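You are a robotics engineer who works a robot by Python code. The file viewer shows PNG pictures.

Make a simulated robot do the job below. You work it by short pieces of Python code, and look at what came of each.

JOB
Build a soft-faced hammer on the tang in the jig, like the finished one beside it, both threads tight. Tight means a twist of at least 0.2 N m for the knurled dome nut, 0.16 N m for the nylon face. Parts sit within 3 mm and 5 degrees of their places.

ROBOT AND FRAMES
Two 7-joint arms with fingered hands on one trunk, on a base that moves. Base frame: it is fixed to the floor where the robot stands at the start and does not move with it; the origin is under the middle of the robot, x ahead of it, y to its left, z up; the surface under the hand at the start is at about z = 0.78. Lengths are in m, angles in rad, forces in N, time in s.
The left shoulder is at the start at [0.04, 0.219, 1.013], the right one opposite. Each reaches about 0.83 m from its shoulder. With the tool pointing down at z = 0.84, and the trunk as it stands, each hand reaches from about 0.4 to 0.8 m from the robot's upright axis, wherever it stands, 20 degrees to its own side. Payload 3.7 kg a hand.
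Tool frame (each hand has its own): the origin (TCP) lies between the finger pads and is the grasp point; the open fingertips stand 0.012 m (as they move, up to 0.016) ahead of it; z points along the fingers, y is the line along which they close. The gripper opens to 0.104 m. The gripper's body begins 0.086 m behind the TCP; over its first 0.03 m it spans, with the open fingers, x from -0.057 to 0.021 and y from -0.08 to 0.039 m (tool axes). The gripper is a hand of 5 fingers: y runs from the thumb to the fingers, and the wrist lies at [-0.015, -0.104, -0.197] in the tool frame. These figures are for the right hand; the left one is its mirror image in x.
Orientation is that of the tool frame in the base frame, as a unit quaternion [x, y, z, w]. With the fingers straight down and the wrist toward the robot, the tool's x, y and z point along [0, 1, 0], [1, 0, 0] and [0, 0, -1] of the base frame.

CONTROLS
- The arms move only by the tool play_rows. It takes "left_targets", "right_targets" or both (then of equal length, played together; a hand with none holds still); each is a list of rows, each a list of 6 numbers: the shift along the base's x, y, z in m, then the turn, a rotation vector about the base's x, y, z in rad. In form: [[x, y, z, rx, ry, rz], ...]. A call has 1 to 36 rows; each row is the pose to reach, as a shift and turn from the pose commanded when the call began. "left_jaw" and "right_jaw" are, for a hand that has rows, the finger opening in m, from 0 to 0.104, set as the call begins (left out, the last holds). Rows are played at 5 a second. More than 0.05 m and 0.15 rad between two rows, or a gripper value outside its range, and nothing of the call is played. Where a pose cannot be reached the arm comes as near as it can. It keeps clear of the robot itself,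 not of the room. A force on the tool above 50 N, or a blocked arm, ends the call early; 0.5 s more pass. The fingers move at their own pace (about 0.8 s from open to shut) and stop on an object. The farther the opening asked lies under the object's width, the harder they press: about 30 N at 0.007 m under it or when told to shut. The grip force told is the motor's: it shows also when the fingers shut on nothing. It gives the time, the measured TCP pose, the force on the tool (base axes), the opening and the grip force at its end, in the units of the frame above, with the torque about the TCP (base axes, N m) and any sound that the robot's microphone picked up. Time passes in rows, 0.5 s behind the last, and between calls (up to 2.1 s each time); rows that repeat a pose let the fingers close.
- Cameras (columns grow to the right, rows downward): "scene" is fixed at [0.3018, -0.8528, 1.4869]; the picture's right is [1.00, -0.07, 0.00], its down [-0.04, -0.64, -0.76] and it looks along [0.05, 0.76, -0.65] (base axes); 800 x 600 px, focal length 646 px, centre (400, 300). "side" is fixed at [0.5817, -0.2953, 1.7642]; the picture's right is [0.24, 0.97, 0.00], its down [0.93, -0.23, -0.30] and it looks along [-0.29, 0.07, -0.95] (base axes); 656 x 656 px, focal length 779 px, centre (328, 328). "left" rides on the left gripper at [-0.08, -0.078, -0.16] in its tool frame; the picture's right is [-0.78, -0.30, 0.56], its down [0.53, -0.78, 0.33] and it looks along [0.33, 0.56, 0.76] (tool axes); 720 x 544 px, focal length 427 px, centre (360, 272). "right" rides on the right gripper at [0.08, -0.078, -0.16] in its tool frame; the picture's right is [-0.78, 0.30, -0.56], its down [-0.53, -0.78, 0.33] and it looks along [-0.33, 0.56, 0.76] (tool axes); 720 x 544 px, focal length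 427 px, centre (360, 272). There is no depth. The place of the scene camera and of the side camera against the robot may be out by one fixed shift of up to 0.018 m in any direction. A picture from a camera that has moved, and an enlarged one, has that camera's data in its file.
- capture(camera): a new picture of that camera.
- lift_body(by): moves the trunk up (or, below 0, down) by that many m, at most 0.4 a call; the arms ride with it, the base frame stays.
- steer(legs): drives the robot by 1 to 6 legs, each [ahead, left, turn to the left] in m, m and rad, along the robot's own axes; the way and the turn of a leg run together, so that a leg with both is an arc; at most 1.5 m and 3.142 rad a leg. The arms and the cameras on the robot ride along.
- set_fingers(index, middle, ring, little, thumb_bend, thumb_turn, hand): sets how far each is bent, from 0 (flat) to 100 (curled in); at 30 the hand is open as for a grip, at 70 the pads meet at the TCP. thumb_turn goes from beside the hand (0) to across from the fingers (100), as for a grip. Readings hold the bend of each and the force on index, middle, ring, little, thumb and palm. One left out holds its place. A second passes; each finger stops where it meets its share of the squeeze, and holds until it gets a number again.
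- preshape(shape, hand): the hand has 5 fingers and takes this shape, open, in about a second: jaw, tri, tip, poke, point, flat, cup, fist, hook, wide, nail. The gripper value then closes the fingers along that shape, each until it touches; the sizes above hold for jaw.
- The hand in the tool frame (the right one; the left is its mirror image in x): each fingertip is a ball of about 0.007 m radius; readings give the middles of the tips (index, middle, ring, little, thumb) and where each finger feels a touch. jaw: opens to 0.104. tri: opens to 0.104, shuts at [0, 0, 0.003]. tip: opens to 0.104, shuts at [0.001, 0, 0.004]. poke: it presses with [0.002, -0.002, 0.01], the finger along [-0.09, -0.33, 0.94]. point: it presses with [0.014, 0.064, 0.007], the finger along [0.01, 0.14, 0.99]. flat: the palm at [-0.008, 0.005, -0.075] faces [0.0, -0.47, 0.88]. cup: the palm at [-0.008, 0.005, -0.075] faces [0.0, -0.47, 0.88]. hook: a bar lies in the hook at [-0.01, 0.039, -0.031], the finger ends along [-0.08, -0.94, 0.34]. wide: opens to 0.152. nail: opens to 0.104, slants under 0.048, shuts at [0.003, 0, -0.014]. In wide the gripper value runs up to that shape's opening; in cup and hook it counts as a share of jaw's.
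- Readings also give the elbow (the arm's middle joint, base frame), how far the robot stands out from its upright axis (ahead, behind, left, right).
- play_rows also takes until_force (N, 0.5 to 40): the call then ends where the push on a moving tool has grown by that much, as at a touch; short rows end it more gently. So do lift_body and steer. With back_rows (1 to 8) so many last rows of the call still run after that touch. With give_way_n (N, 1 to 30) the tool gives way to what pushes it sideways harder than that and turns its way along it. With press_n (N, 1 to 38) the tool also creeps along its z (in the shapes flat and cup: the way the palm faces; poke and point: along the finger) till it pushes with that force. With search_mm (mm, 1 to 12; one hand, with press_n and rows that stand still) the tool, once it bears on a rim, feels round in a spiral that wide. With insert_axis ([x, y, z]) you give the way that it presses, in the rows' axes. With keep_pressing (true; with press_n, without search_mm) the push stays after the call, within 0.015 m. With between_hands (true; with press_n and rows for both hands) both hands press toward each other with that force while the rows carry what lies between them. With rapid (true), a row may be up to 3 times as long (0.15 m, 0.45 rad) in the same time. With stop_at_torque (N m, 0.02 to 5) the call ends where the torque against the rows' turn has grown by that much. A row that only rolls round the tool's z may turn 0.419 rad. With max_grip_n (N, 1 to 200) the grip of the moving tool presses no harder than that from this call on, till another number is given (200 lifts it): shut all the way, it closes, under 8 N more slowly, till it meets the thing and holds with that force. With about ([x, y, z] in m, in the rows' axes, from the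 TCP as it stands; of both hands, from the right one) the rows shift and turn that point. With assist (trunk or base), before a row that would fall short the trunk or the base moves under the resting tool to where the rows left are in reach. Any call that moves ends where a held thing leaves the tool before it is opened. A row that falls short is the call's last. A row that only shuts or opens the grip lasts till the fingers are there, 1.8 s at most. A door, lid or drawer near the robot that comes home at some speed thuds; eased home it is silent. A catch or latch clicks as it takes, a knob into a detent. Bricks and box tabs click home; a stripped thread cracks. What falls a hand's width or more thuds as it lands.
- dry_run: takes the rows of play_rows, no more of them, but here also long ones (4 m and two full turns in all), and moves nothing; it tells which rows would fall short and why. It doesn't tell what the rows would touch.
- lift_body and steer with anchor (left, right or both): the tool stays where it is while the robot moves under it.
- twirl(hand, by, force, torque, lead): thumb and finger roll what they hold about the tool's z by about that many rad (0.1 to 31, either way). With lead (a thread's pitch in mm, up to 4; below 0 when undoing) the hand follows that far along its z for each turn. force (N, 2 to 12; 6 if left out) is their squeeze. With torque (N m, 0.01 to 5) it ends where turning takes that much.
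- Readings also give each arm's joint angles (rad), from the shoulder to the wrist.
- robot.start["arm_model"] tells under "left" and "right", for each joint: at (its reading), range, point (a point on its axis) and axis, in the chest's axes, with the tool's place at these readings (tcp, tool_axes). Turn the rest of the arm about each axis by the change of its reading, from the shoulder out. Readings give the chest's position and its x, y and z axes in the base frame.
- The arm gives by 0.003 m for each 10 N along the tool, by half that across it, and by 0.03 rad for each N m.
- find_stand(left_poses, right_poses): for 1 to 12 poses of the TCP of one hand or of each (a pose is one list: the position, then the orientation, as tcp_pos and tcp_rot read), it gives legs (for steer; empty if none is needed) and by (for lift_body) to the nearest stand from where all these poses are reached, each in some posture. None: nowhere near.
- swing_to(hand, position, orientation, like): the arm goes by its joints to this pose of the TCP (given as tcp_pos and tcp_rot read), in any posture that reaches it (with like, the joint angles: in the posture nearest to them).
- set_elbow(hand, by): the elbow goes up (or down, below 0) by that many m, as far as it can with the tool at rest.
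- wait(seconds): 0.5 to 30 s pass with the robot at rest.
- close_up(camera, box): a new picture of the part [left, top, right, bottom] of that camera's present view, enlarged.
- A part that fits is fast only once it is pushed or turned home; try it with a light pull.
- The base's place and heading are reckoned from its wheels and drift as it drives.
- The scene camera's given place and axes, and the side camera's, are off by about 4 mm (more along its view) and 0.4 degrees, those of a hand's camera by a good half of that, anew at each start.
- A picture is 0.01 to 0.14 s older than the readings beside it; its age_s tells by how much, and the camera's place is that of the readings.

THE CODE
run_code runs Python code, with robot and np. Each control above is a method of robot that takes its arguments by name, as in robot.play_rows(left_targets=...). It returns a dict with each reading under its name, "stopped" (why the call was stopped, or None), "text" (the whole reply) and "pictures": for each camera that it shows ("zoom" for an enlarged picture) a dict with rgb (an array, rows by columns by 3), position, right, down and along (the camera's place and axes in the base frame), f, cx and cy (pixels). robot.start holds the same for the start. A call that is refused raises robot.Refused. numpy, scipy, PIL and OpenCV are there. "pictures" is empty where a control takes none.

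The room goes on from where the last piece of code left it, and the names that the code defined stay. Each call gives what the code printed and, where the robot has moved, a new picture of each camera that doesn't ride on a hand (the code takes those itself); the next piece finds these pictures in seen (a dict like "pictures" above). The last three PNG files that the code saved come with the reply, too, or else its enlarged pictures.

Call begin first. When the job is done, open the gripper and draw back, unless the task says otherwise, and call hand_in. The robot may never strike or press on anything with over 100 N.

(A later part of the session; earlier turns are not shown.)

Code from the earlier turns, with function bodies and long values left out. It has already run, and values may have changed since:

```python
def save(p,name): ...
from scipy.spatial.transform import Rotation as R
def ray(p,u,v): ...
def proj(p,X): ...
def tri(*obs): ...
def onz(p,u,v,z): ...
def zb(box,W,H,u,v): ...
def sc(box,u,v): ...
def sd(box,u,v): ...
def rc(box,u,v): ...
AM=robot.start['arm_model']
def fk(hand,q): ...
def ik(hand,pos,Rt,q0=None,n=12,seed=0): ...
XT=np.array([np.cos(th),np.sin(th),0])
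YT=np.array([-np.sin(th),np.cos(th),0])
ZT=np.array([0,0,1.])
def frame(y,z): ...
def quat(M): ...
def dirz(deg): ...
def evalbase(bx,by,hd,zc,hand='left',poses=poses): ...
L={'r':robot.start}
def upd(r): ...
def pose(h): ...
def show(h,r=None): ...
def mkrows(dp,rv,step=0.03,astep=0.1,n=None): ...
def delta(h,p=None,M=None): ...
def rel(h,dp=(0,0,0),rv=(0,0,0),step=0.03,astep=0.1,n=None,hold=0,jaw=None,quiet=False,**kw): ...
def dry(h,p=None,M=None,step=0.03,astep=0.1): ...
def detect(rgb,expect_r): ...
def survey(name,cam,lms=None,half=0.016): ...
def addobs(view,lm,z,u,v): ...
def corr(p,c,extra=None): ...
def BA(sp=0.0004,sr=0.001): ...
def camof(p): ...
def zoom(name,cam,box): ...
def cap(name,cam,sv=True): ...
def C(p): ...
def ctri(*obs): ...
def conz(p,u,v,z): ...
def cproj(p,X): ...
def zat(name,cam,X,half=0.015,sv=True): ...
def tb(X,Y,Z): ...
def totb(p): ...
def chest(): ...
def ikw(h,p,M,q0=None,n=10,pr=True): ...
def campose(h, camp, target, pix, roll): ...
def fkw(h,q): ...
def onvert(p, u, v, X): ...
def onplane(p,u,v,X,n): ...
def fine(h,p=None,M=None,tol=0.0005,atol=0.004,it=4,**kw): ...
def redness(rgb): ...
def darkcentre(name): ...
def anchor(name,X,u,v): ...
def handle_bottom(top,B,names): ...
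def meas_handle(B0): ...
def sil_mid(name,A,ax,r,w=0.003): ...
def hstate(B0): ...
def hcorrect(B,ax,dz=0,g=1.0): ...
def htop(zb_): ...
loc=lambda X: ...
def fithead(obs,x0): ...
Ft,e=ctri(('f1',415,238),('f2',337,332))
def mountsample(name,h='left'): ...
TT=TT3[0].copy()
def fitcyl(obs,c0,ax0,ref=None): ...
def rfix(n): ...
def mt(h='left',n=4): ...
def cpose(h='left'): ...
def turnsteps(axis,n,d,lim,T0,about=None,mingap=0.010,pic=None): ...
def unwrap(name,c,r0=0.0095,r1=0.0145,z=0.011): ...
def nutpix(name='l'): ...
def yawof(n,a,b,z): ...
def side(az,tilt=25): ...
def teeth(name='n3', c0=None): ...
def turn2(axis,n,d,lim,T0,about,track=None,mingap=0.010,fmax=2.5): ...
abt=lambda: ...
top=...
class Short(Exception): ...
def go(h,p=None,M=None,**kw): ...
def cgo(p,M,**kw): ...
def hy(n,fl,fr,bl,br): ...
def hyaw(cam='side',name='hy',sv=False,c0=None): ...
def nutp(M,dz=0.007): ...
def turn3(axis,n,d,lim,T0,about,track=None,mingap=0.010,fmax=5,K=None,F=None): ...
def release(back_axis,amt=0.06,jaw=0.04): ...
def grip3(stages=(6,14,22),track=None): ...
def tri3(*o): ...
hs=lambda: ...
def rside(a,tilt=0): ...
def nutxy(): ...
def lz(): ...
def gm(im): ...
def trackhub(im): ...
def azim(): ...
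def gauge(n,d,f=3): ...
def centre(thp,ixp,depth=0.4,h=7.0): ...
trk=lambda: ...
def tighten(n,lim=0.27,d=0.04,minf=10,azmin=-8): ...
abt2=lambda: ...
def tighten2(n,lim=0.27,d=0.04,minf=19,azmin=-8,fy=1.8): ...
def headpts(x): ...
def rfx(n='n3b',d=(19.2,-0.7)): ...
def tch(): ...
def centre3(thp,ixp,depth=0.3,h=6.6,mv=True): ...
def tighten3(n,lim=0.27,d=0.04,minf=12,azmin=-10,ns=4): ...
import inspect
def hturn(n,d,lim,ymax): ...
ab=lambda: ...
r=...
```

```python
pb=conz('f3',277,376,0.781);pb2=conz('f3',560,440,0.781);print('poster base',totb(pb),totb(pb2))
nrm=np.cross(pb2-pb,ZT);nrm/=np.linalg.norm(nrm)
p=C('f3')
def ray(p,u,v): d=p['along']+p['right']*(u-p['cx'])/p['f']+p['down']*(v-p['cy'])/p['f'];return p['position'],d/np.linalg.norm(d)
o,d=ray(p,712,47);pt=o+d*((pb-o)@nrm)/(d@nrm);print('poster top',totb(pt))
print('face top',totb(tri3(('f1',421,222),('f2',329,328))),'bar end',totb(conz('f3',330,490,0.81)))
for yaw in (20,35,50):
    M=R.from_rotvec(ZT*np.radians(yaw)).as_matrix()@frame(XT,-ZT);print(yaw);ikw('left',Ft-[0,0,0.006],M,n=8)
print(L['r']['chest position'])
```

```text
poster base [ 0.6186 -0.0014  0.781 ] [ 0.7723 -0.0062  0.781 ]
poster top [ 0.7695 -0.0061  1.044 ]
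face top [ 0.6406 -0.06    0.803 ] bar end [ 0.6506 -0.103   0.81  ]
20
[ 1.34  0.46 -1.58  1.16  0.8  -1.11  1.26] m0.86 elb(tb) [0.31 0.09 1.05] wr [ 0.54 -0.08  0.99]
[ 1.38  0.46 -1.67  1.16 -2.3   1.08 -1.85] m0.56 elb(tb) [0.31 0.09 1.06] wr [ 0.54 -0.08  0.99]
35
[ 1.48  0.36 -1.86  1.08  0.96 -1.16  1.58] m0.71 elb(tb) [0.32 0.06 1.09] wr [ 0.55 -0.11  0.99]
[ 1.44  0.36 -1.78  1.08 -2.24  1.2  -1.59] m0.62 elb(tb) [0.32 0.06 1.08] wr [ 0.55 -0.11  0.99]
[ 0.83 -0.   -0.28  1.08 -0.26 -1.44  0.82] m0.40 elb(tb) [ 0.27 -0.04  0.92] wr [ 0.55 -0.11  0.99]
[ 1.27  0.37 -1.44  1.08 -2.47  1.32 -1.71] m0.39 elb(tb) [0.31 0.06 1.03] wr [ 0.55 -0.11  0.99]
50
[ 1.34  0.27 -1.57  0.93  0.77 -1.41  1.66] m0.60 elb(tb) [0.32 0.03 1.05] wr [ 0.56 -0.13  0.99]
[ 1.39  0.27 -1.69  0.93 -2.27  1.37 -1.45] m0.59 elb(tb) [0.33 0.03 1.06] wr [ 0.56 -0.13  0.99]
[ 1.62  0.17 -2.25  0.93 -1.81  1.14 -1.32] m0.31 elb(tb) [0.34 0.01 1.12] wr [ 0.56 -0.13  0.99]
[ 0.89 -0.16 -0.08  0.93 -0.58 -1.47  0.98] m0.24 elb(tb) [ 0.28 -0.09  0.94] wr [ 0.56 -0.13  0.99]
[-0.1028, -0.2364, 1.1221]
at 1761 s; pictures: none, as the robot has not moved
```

```python
def yawM(a): return R.from_rotvec(ZT*np.radians(a)).as_matrix()@frame(XT,-ZT)
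go('left',tb(0.48,-0.17,1.08),side(12,35),astep=0.06,hold=1)
go('left',tb(0.50,-0.13,1.03),side(15,65),astep=0.06,hold=1)
MF=yawM(35)
go('left',tb(0.56,-0.09,0.96),MF,astep=0.06,hold=1)
rel('left',hold=4,n=1,jaw=0.042,max_grip_n=6)
go('left',Ft+[0,0,0.07],MF,step=0.015,until_force=3,hold=1)
zat('f1','scene',Ft+[0,0,0.03],0.08);zat('f2','side',Ft,0.08);cap('lc','left');None
```

```text
left t 1763.1 stop: None | pos [ 0.394  -0.3234  1.0791] rot [0.671, 0.581, -0.349, 0.301] F [1.2, 0.3, 0.2] Tq [-0.04, -0.02, 0.01] gap 0.0 grip 2.6 ff [0.1, 0.0, 0.0, 0.0, 0.0, 0.0] q [2.269, 0.951, -2.19, 2.149, 0.958, -0.459, 2.239] elb [0.2388, 0.1392, 1.2413]
left t 1765.5 stop: None | pos [ 0.4233 -0.2923  1.0289] rot [0.719, 0.66, -0.161, 0.147] F [-0.3, 0.4, -0.1] Tq [0.01, -0.01, -0.01] gap 0.0 grip 2.9 ff [0.0, 0.0, 0.0, 0.0, 0.0, 0.1] q [2.274, 0.77, -2.166, 2.014, 1.29, -0.857, 1.792] elb [0.2553, 0.0947, 1.2701]
left t 1768.5 stop: None | pos [ 0.4966 -0.2757  0.9598] rot [0.608, 0.794, 0.001, -0.002] F [-0.4, -0.4, -0.6] Tq [-0.02, -0.03, 0.02] gap 0.0 grip 2.9 ff [0.0, 0.0, 0.0, 0.1, 0.0, 0.1] q [2.086, 0.398, -2.206, 1.583, 1.389, -1.253, 1.778] elb [0.2932, -0.0283, 1.2587]
left t 1770.5 stop: None | pos [ 0.4965 -0.2756  0.9598] rot [0.609, 0.794, 0.0, -0.002] F [0.2, -1.2, 0.5] Tq [0.01, 0.02, -0.03] gap 0.0424 grip 0.1 ff [0.0, 0.0, 0.0, 0.1, 0.0, 0.0] q [2.086, 0.398, -2.206, 1.583, 1.389, -1.253, 1.778] elb [0.2932, -0.0283, 1.2587]
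left t 1776.0 stop: None | pos [ 0.5812 -0.2754  0.875 ] rot [0.609, 0.793, 0.003, 0.001] F [-0.1, 0.0, 0.2] Tq [-0.02, 0.0, 0.0] gap 0.0424 grip 0.2 ff [0.1, 0.1, 0.0, 0.1, 0.0, 0.1] q [1.777, 0.337, -2.152, 1.176, 1.26, -1.114, 1.607] elb [0.3205, -0.0591, 1.1759]
at 1776 s; pictures: scene, side, f1.png, f2.png, lc.png
```

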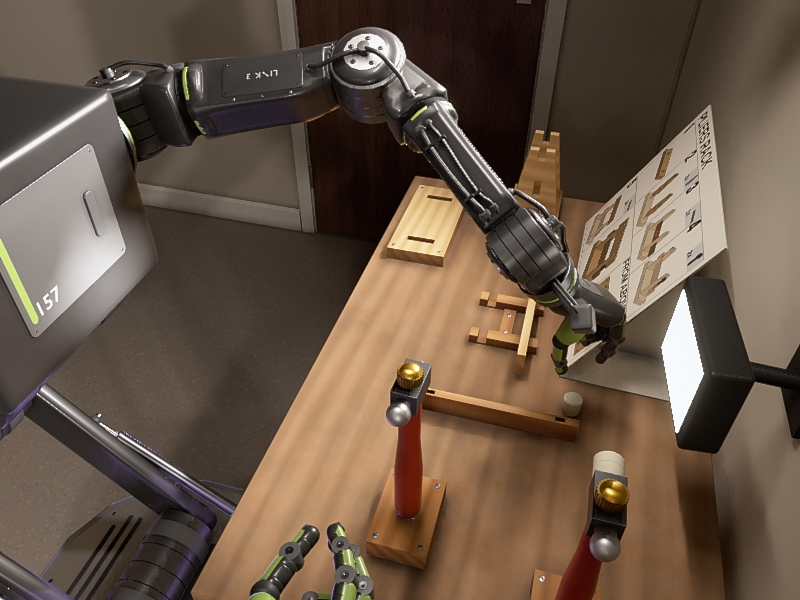

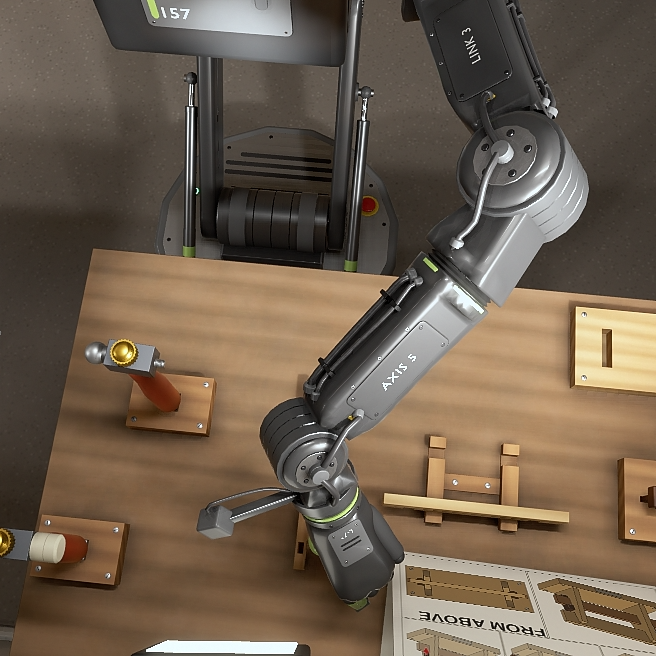

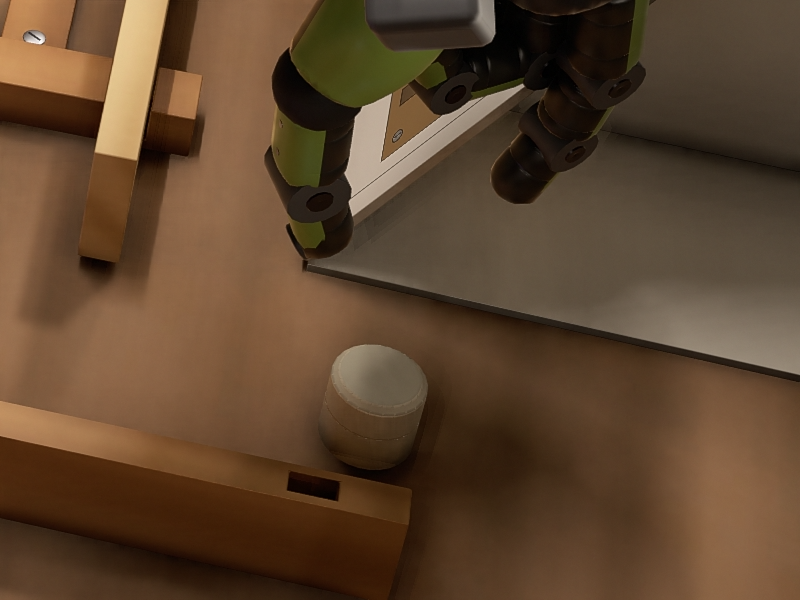

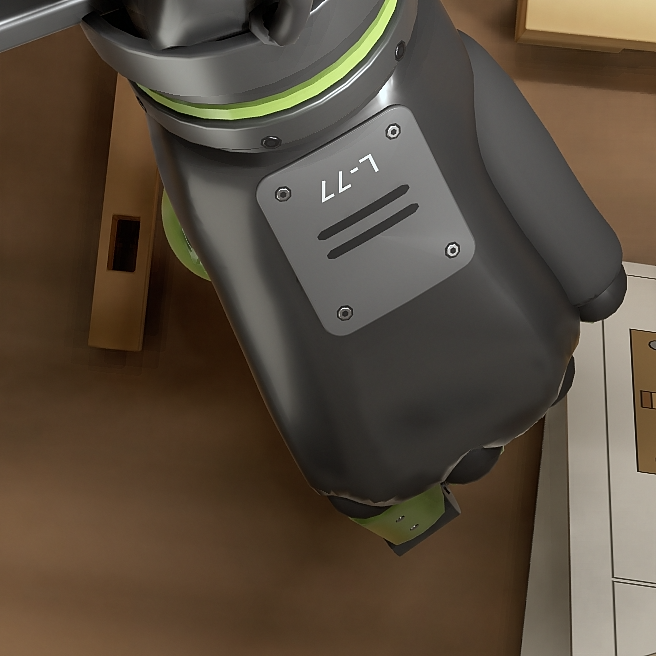

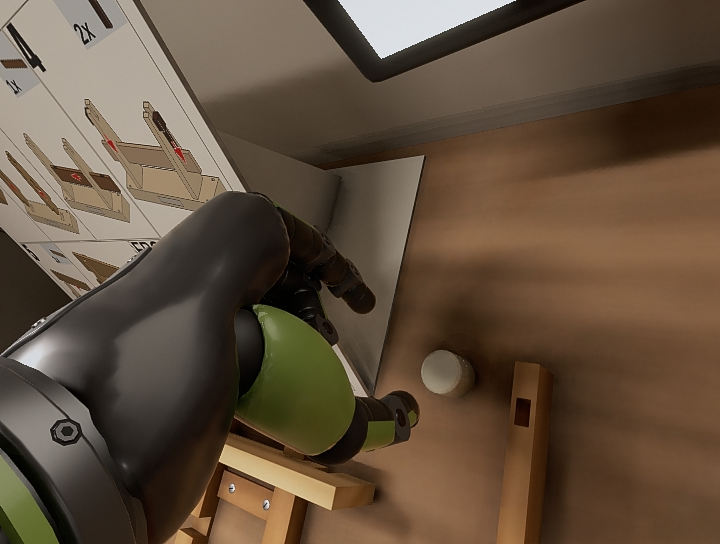

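```python
print(cproj('lc',Ft))
go('left',Ft+[0,0,0.02],MF,step=0.008,until_force=2,hold=1)
zat('f1','scene',Ft+[0,0,0.005],0.045);zat('f4','left',Ft+[0,0,0.005],0.045)
pp,MM=cpose();tips=[pp+MM@np.array(t) for t in np.array(L['r']['left_fingertips'])[[0,4]]]
print([np.round(cproj('f1',t),0) for t in tips+[Ft]],[np.round(cproj('f4',t),0) for t in tips+[Ft]],np.round(MM.T@(Ft-pp)*1000,1))
```

```text
[438.4395 370.861 ]
left t 1778.8 stop: None | pos [ 0.5821 -0.2764  0.8247] rot [0.608, 0.794, 0.0, 0.0] F [0.4, -0.1, 0.4] Tq [0.0, -0.03, 0.02] gap 0.0424 grip 0.1 ff [0.1, 0.0, 0.0, 0.0, 0.0, 0.1] q [1.644, 0.333, -2.096, 1.122, 1.154, -1.084, 1.632] elb [0.3229, -0.0619, 1.1351]
[array([569., 203.]), array([237., 293.]), array([394., 322.])] [array([273., 127.]), array([386., 430.]), array([374., 278.])] [-0.6  0.3 20.1]
at 1779 s; pictures: scene, side, f1.png, f4.png
```

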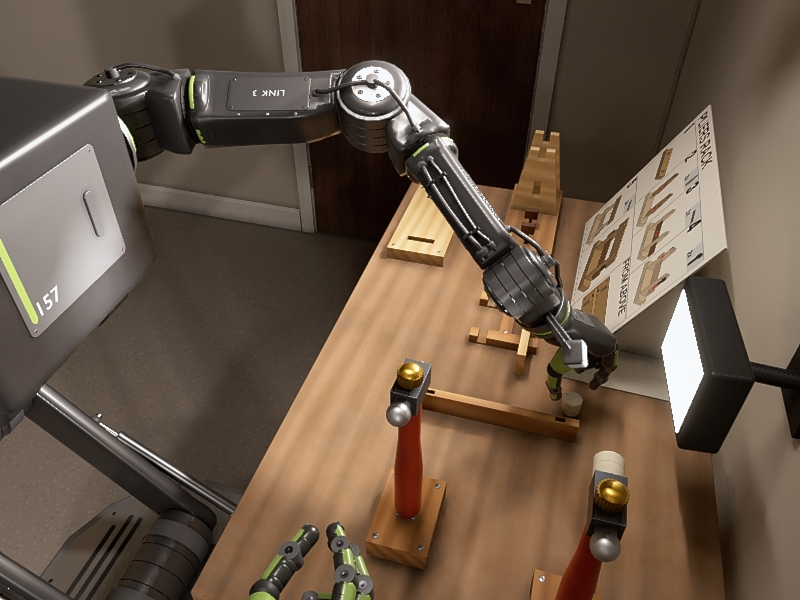

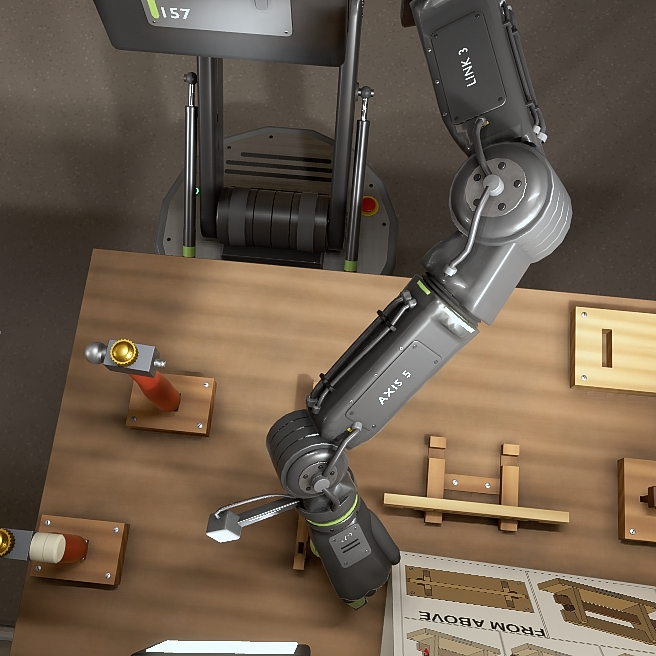

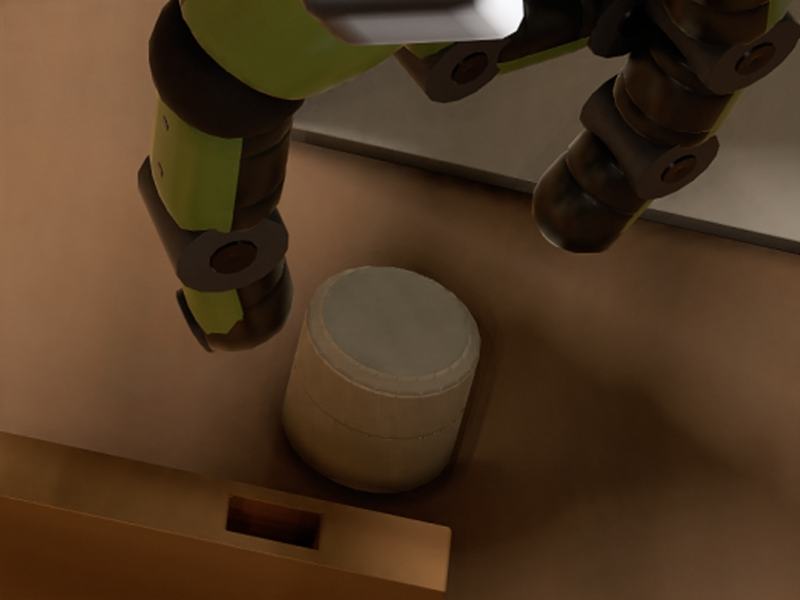

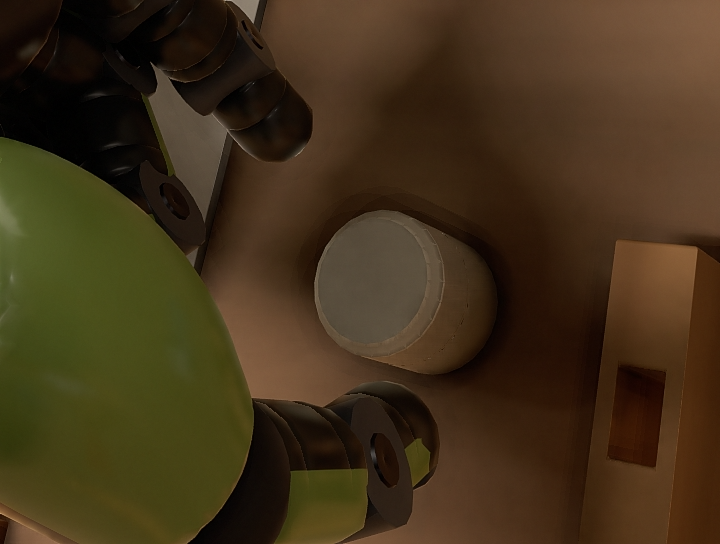

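```python
pg=Ft-[0,0,0.009]-MF@[0,-0.0005,0.0035]
go('left',pg,MF,step=0.004,until_force=2,hold=1)
zat('f1','scene',Ft+[0,0,-0.005],0.045);zat('f4','left',Ft+[0,0,-0.005],0.045)
pp,MM=cpose();tips=[pp+MM@np.array(t) for t in np.array(L['r']['left_fingertips'])[[0,4]]]
print([np.round(cproj('f1',t),0) for t in tips+[Ft]],[np.round(cproj('f4',t),0) for t in tips+[Ft]],np.round(MM.T@(Ft-pp)*1000,1),np.array(L['r']['left_fingertips'])[[0,4]])
```

```text
left t 1780.7 stop: None | pos [ 0.5821 -0.2735  0.7948] rot [0.608, 0.794, 0.0, 0.0] F [0.2, -0.5, 0.2] Tq [-0.01, -0.01, -0.05] gap 0.0424 grip 0.1 ff [0.1, 0.0, 0.1, 0.1, 0.1, 0.0] q [1.588, 0.321, -2.1, 1.086, 1.119, -1.052, 1.653] elb [0.3234, -0.0638, 1.1186]
[array([543., 277.]), array([214., 368.]), array([406., 278.])] [array([326., 160.]), array([431., 443.]), array([344., 266.])] [-1.5  0.4 -7.3] [[ 0.0004  0.0274  0.0044]
 [-0.0004 -0.029   0.0032]]
at 1781 s; pictures: scene, side, f1.png, f4.png
```

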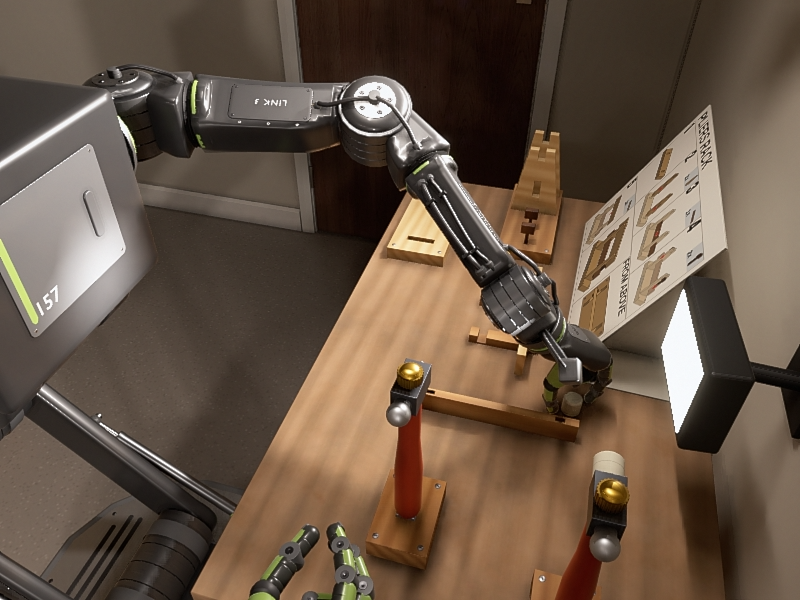

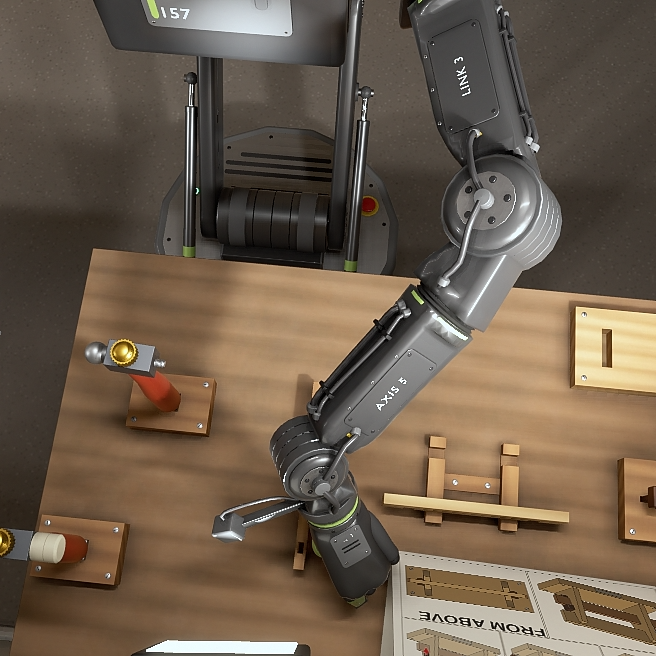

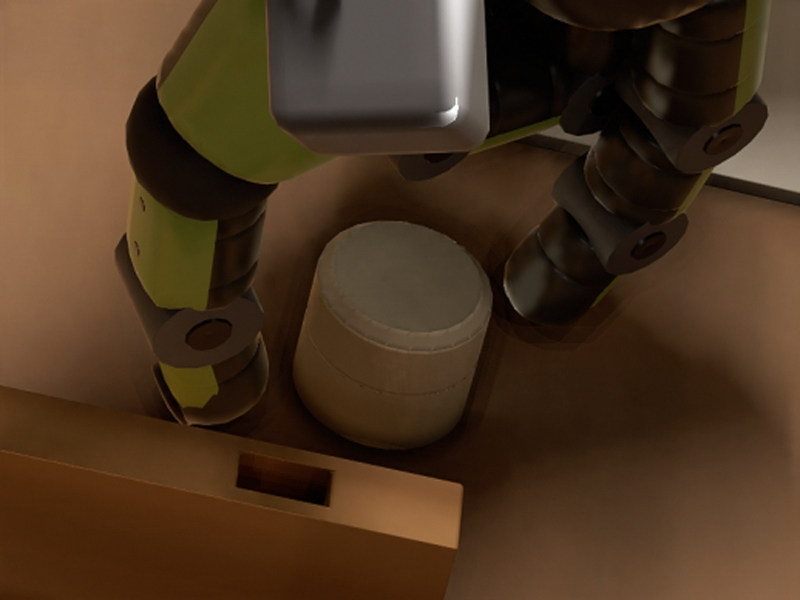

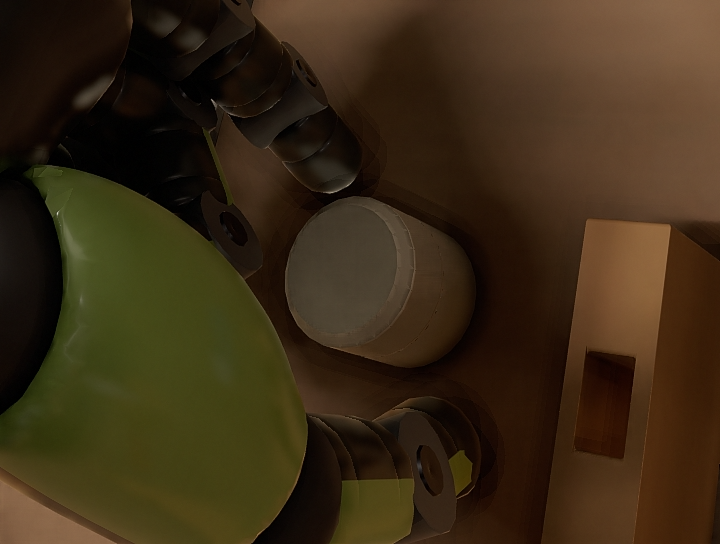

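```python
rel('left',MF@np.array([-0.001,0.0004,-0.0018]),n=3,hold=1,quiet=True)
zat('f1','scene',Ft+[0,0,-0.005],0.045,sv=False)
pp,MM=cpose();print(np.round(MM.T@(Ft-pp)*1000,1))
rel('left',hold=4,n=1,jaw=0.033,max_grip_n=4,quiet=True)
for g in (4,9):
    r=rel('left',hold=9,n=1,jaw=0.0,max_grip_n=g,quiet=True);print(g,r['stopped'],r['left_mean force'],r['left_finger_gap'],r['left_finger forces'],tch(),np.array(r['left_fingertips'])[[0,4]])
zat('f1','scene',Ft+[0,0,-0.005],0.045);zat('f4','left',Ft+[0,0,-0.005],0.045);None
```

```text
[ 1.  -0.2 -5.9]
4 None [-0.06, 0.12, 0.02] 0.0236 [3.1, 0.0, 0.1, 0.0, 3.1, 0.0] [[1.5, -4.7, -0.6], [-2.1, 6.2, 0.0]] [[-0.0015  0.0183  0.004 ]
 [ 0.0004 -0.0177  0.003 ]]
9 None [-0.02, 0.02, 0.09] 0.0235 [7.6, 0.0, 0.0, 0.1, 7.4, 0.1] [[-0.8, -3.8, -0.3], [-0.2, 4.5, -0.5]] [[ 0.0008  0.0178  0.0031]
 [-0.0001 -0.0168  0.0035]]
at 1788 s; pictures: scene, side, f1.png, f4.png
```

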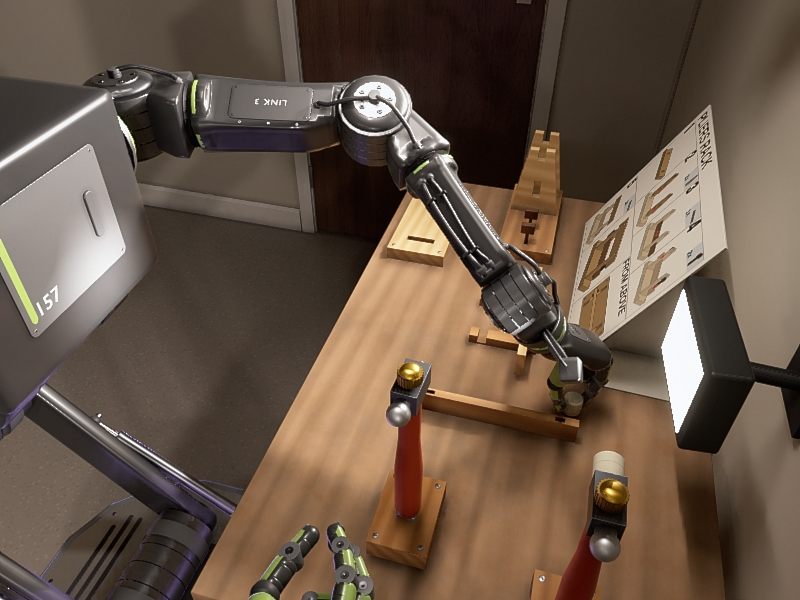

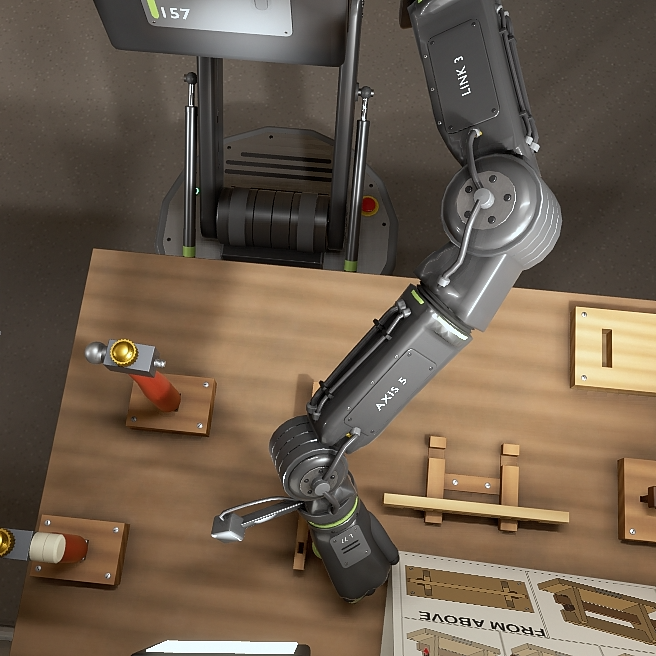

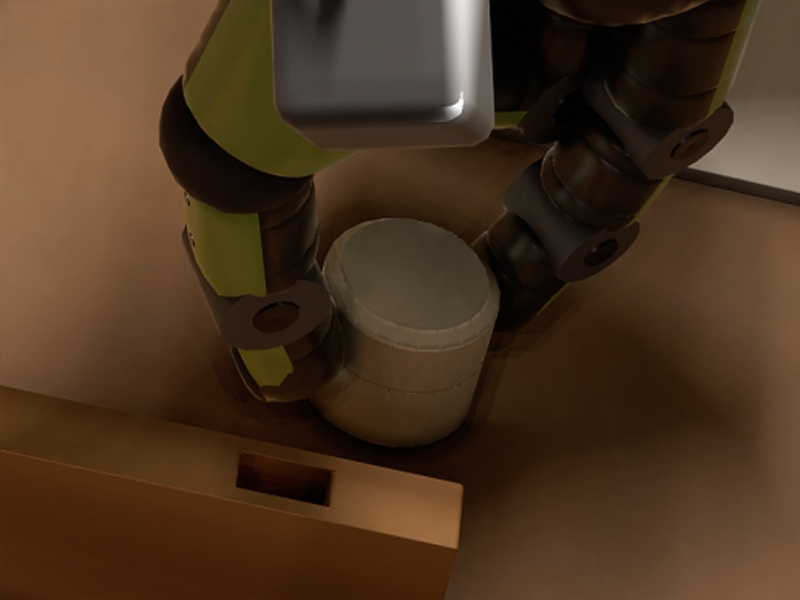

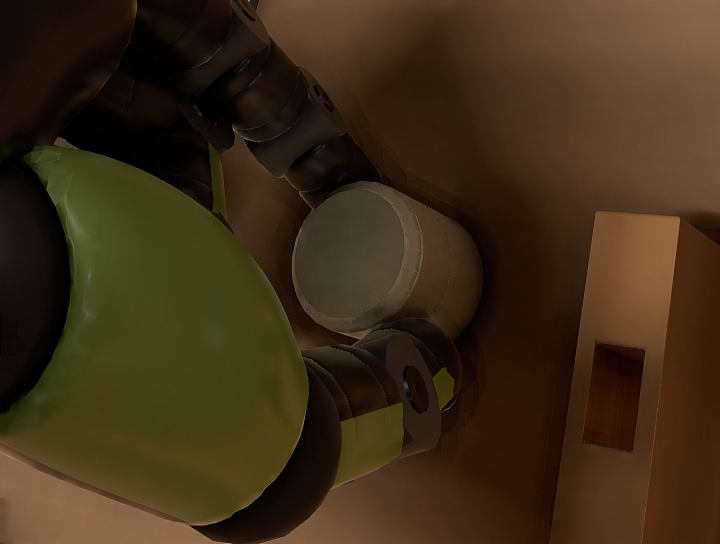

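```python
def hold_pic(name='h1',sv=True):
    pp,MM=pose('left');return zat(name,'left',pp+MM@[0,0,0.006],0.035,sv=sv)
hold_pic('h0')
r=rel('left',[0,0,0.07],step=0.007,hold=1)
hold_pic('h1');zat('f1','scene',pose('left')[0],0.045);None
```

```text
left t 1790.8 stop: None | pos [ 0.5837 -0.2762  0.8673] rot [0.608, 0.794, -0.001, 0.0] F [-0.2, -0.1, 0.0] Tq [0.02, 0.01, -0.03] gap 0.0235 grip 9.2 ff [7.4, 0.0, 0.0, 0.0, 7.6, 0.0] q [1.724, 0.353, -2.079, 1.161, 1.206, -1.138, 1.59] elb [0.3223, -0.0548, 1.1593]
at 1791 s; pictures: scene, side, h0.png, h1.png, f1.png
```

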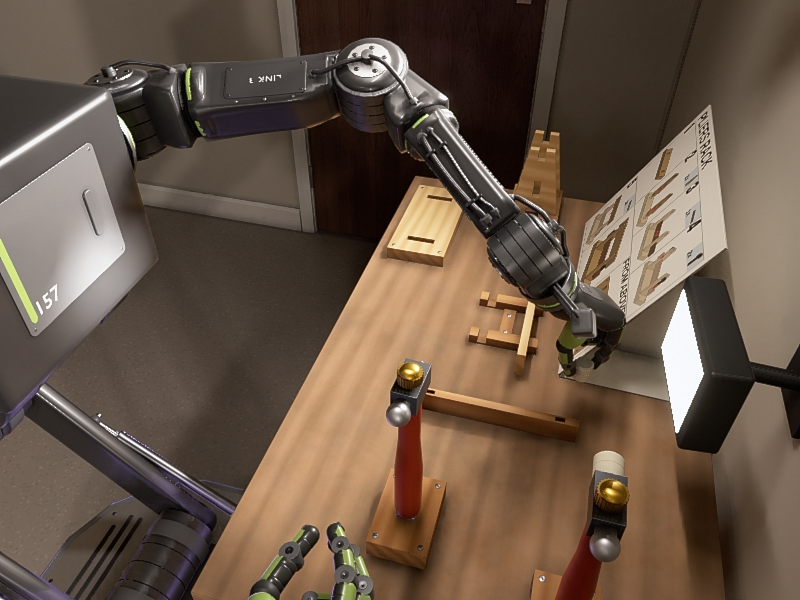

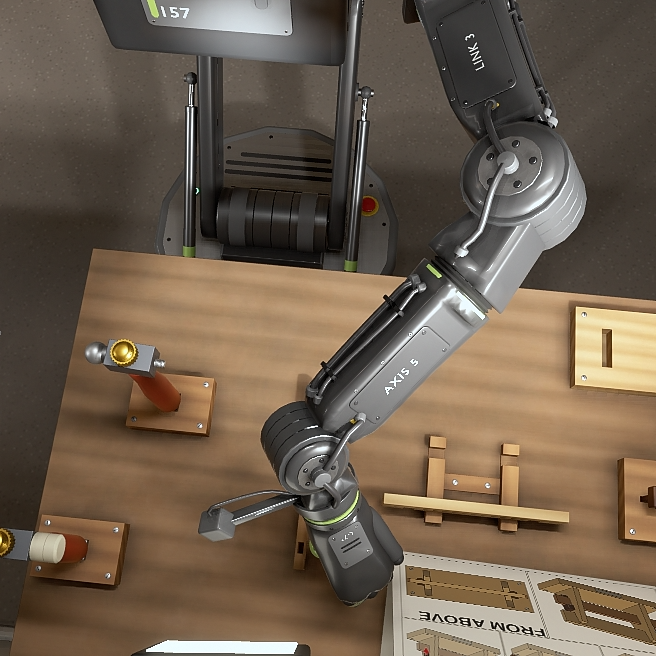

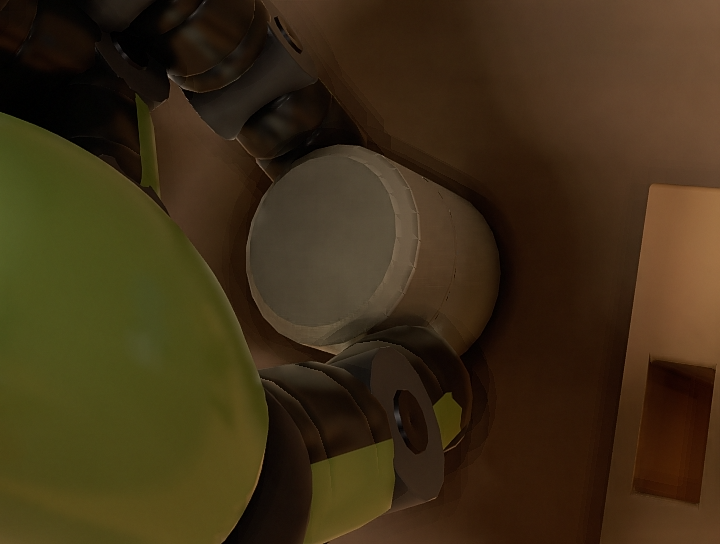

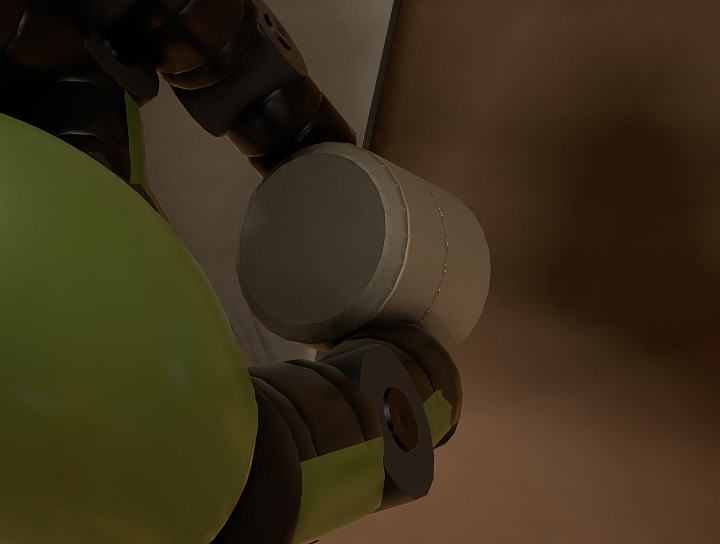

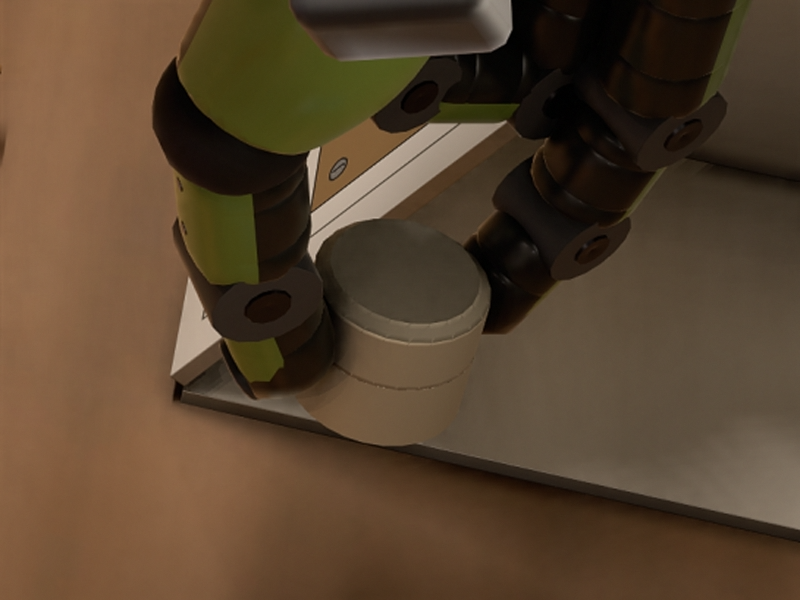

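```python
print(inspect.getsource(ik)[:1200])
def stud(y=None):
    y=hs() if y is None else y
    hf=headpts(y);a=np.radians(y[2]);ey=-np.sin(a)*XT+np.cos(a)*YT
    return hf(0,26,-13),ey
SF,ey=stud();print(totb(SF),totb(ey))
def rollM(rho,ey_=None):
    e=ey if ey_ is None else ey_
    return frame(np.cross(e,ZT),-e)@R.from_rotvec([0,0,np.radians(rho)]).as_matrix()
lo,hi=np.array(AM['left']['range']).T;print(lo,hi)
pS=SF+ey*0.024
for sg in (-1,1):
    q=np.array([1.39,0.75,-1.18,2.05,0.9,-0.58,2.09])
    for rho in range(0,sg*150,sg*15):
        s=ikw('left',pS,rollM(rho),q0=q,n=1,pr=False)
        if not len(s): print(rho,'none');break
        q=s[0];print(rho,np.round(q,2),'m%.2f'%np.min(np.minimum(q-lo,hi-q)))
```

```text
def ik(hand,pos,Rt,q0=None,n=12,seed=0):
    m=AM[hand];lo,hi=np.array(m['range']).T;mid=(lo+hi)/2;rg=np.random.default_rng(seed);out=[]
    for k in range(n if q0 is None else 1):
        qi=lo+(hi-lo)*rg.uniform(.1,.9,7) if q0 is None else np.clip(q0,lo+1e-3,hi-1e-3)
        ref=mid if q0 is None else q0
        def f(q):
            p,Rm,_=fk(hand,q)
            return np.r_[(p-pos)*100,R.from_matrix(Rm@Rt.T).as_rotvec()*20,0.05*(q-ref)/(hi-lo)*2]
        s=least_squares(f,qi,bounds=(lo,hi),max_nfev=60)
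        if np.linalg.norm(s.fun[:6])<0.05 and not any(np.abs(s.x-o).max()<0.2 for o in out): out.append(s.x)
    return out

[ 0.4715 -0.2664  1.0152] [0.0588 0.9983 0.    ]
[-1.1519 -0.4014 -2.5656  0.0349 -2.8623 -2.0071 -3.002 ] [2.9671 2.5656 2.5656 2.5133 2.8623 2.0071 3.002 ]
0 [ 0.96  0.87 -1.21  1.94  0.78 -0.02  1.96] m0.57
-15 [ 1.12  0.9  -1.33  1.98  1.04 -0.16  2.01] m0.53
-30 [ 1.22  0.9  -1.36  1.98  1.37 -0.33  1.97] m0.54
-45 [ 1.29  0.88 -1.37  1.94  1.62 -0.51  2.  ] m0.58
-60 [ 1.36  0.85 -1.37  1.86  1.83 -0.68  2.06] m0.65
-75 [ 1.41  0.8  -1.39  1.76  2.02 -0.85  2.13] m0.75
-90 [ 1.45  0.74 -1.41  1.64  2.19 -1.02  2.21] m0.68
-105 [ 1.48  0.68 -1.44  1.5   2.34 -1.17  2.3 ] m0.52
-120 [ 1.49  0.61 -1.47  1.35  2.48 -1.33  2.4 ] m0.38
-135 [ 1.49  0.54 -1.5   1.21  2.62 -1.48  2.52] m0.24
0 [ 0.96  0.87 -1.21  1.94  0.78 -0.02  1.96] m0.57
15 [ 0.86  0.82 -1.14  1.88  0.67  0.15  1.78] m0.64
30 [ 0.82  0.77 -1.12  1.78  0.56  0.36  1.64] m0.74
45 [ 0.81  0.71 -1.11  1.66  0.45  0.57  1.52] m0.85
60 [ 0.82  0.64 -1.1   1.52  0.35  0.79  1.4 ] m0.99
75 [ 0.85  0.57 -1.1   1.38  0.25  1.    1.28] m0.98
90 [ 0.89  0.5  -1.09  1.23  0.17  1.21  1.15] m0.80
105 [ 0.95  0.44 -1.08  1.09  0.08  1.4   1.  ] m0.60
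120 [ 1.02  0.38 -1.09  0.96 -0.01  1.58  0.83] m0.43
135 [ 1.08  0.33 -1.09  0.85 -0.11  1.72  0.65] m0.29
at 1791 s; pictures: 4718_zoom.png
```

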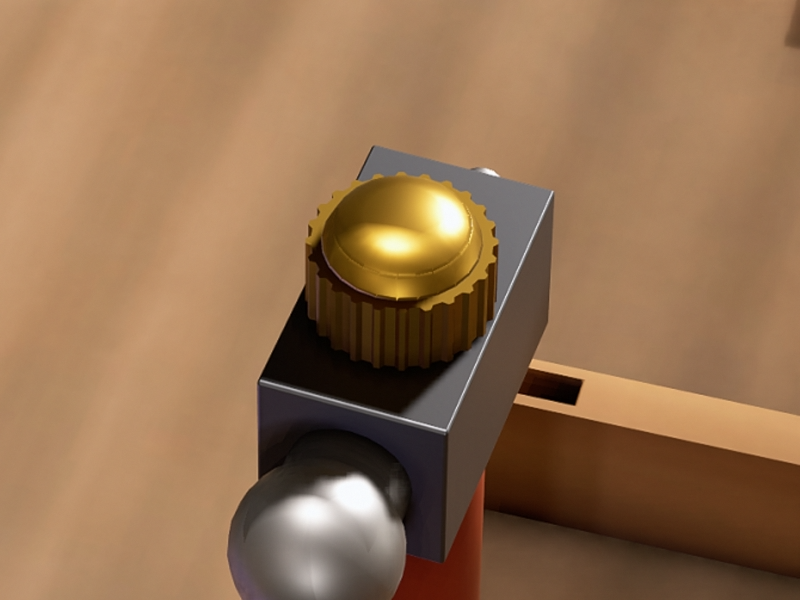

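```python
go('left',tb(0.56,-0.09,0.95),MF,step=0.015,hold=1)
go('left',tb(0.49,-0.13,1.01),side(15,65),astep=0.06,step=0.015,hold=1)
M1=side(8,35)@R.from_rotvec([0,0,np.radians(-25)]).as_matrix()
go('left',tb(0.48,-0.16,1.02),M1,astep=0.06,hold=1)
go('left',SF+ey*0.095,rollM(-60),astep=0.06,hold=1)
hold_pic('h1');zat('f1','scene',SF+ey*0.04,0.07);zat('f2','side',SF+ey*0.04,0.07);None
```

```text
left t 1793.0 stop: None | pos [ 0.4923 -0.2731  0.9503] rot [0.608, 0.794, 0.0, 0.0] F [-0.5, 0.5, -0.1] Tq [0.01, 0.0, -0.01] gap 0.0231 grip 9.0 ff [7.7, 0.1, 0.0, 0.0, 7.7, 0.0] q [1.972, 0.464, -2.059, 1.611, 1.267, -1.354, 1.784] elb [0.3055, -0.0137, 1.2239]
left t 1795.5 stop: None | pos [ 0.4166 -0.2904  1.0109] rot [0.722, 0.657, -0.16, 0.146] F [1.3, -0.6, -0.8] Tq [0.03, -0.03, 0.01] gap 0.0232 grip 9.0 ff [7.8, 0.1, 0.0, 0.0, 7.8, 0.0] q [2.042, 0.853, -1.923, 2.056, 1.169, -1.004, 1.772] elb [0.2717, 0.103, 1.2155]
left t 1798.2 stop: None | pos [ 0.3975 -0.3151  1.0185] rot [0.551, 0.695, -0.413, 0.205] F [-0.4, -0.1, 0.0] Tq [0.01, 0.01, -0.01] gap 0.0232 grip 9.2 ff [7.9, 0.1, 0.0, 0.1, 7.8, 0.1] q [1.897, 0.979, -1.826, 2.093, 1.236, -0.777, 2.176] elb [0.268, 0.1362, 1.1763]
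left t 1801.6 stop: None | pos [ 0.3887 -0.3251  1.0158] rot [-0.317, -0.632, 0.706, -0.043] F [0.8, -0.3, 0.1] Tq [0.01, 0.04, 0.01] gap 0.0232 grip 9.3 ff [7.9, 0.1, 0.0, 0.0, 7.8, 0.0] q [1.553, 1.019, -1.616, 1.82, 2.232, -0.661, 1.681] elb [0.2645, 0.1417, 1.1172]
at 1802 s; pictures: scene, side, h1.png, f1.png, f2.png
```

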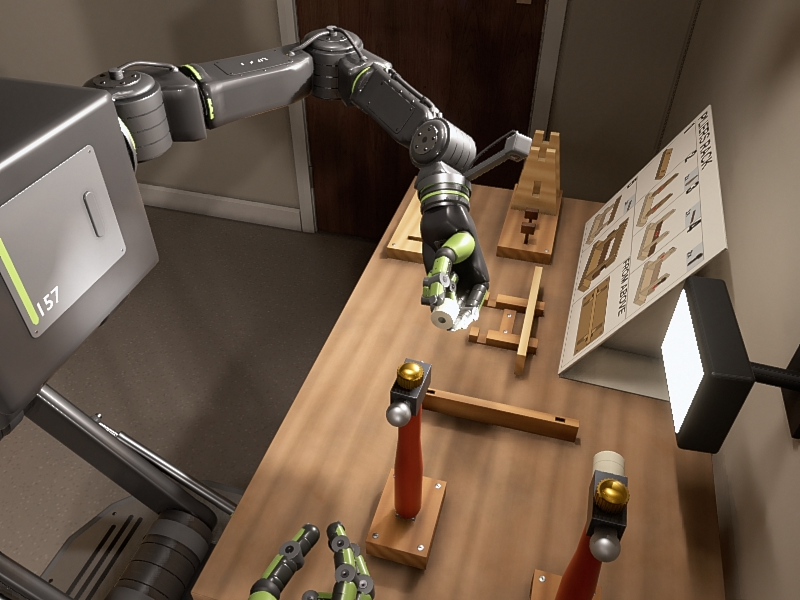

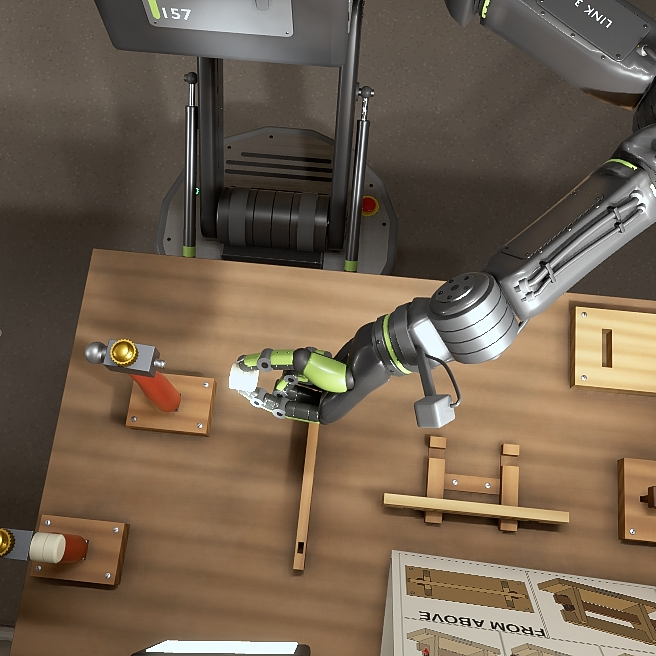

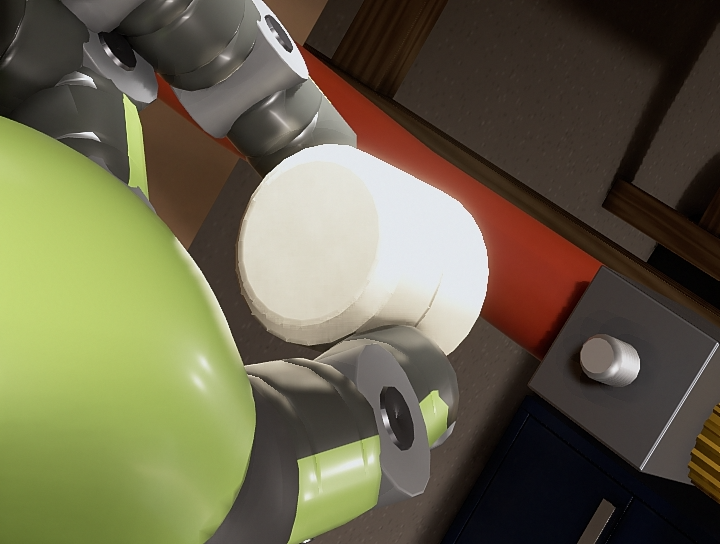

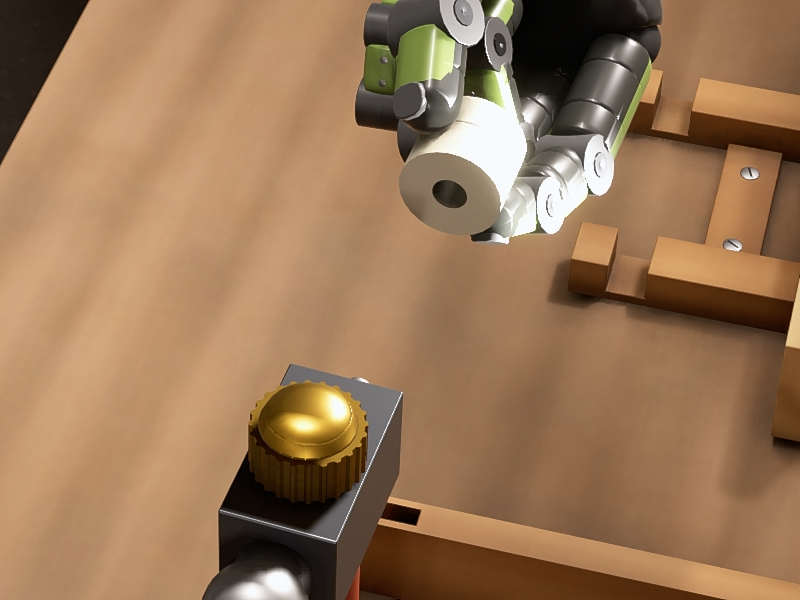

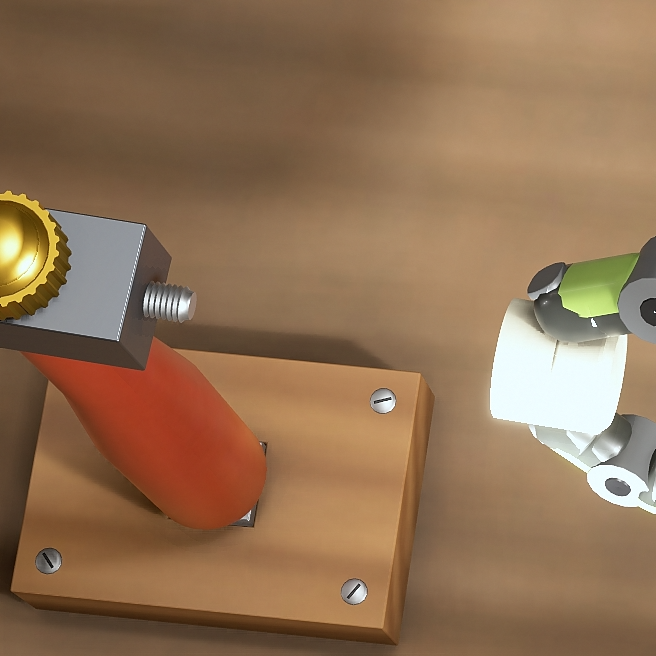

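```python
go('left',SF+ey*0.085,rollM(-120),astep=0.06,hold=1)
go('left',SF+ey*0.053,rollM(-120),step=0.005,until_force=2,hold=1)
cS=SF+ey*0.022
zat('f1','scene',cS,0.04);zat('f2','side',cS,0.04);zat('f3','right',cS,0.04);None
```

```text
left t 1805.9 stop: None | pos [ 0.3871 -0.3344  1.0152] rot [-0.042, 0.706, -0.631, -0.318] F [-0.2, -0.3, -0.4] Tq [0.03, 0.01, -0.02] gap 0.0232 grip 9.1 ff [7.9, 0.0, 0.0, 0.0, 7.7, 0.1] q [1.557, 0.717, -1.576, 1.307, 2.583, -1.422, 2.267] elb [0.3096, 0.0565, 1.1196]
left t 1807.9 stop: None | pos [ 0.3714 -0.3627  1.0153] rot [-0.04, 0.706, -0.632, -0.318] F [-0.5, -0.3, -0.5] Tq [-0.01, 0.0, 0.01] gap 0.0232 grip 8.7 ff [7.9, 0.1, 0.1, 0.0, 7.8, 0.1] q [1.503, 0.67, -1.482, 1.346, 2.512, -1.381, 2.353] elb [0.311, 0.0438, 1.1062]
at 1808 s; pictures: scene, side, f1.png, f2.png, f3.png
```

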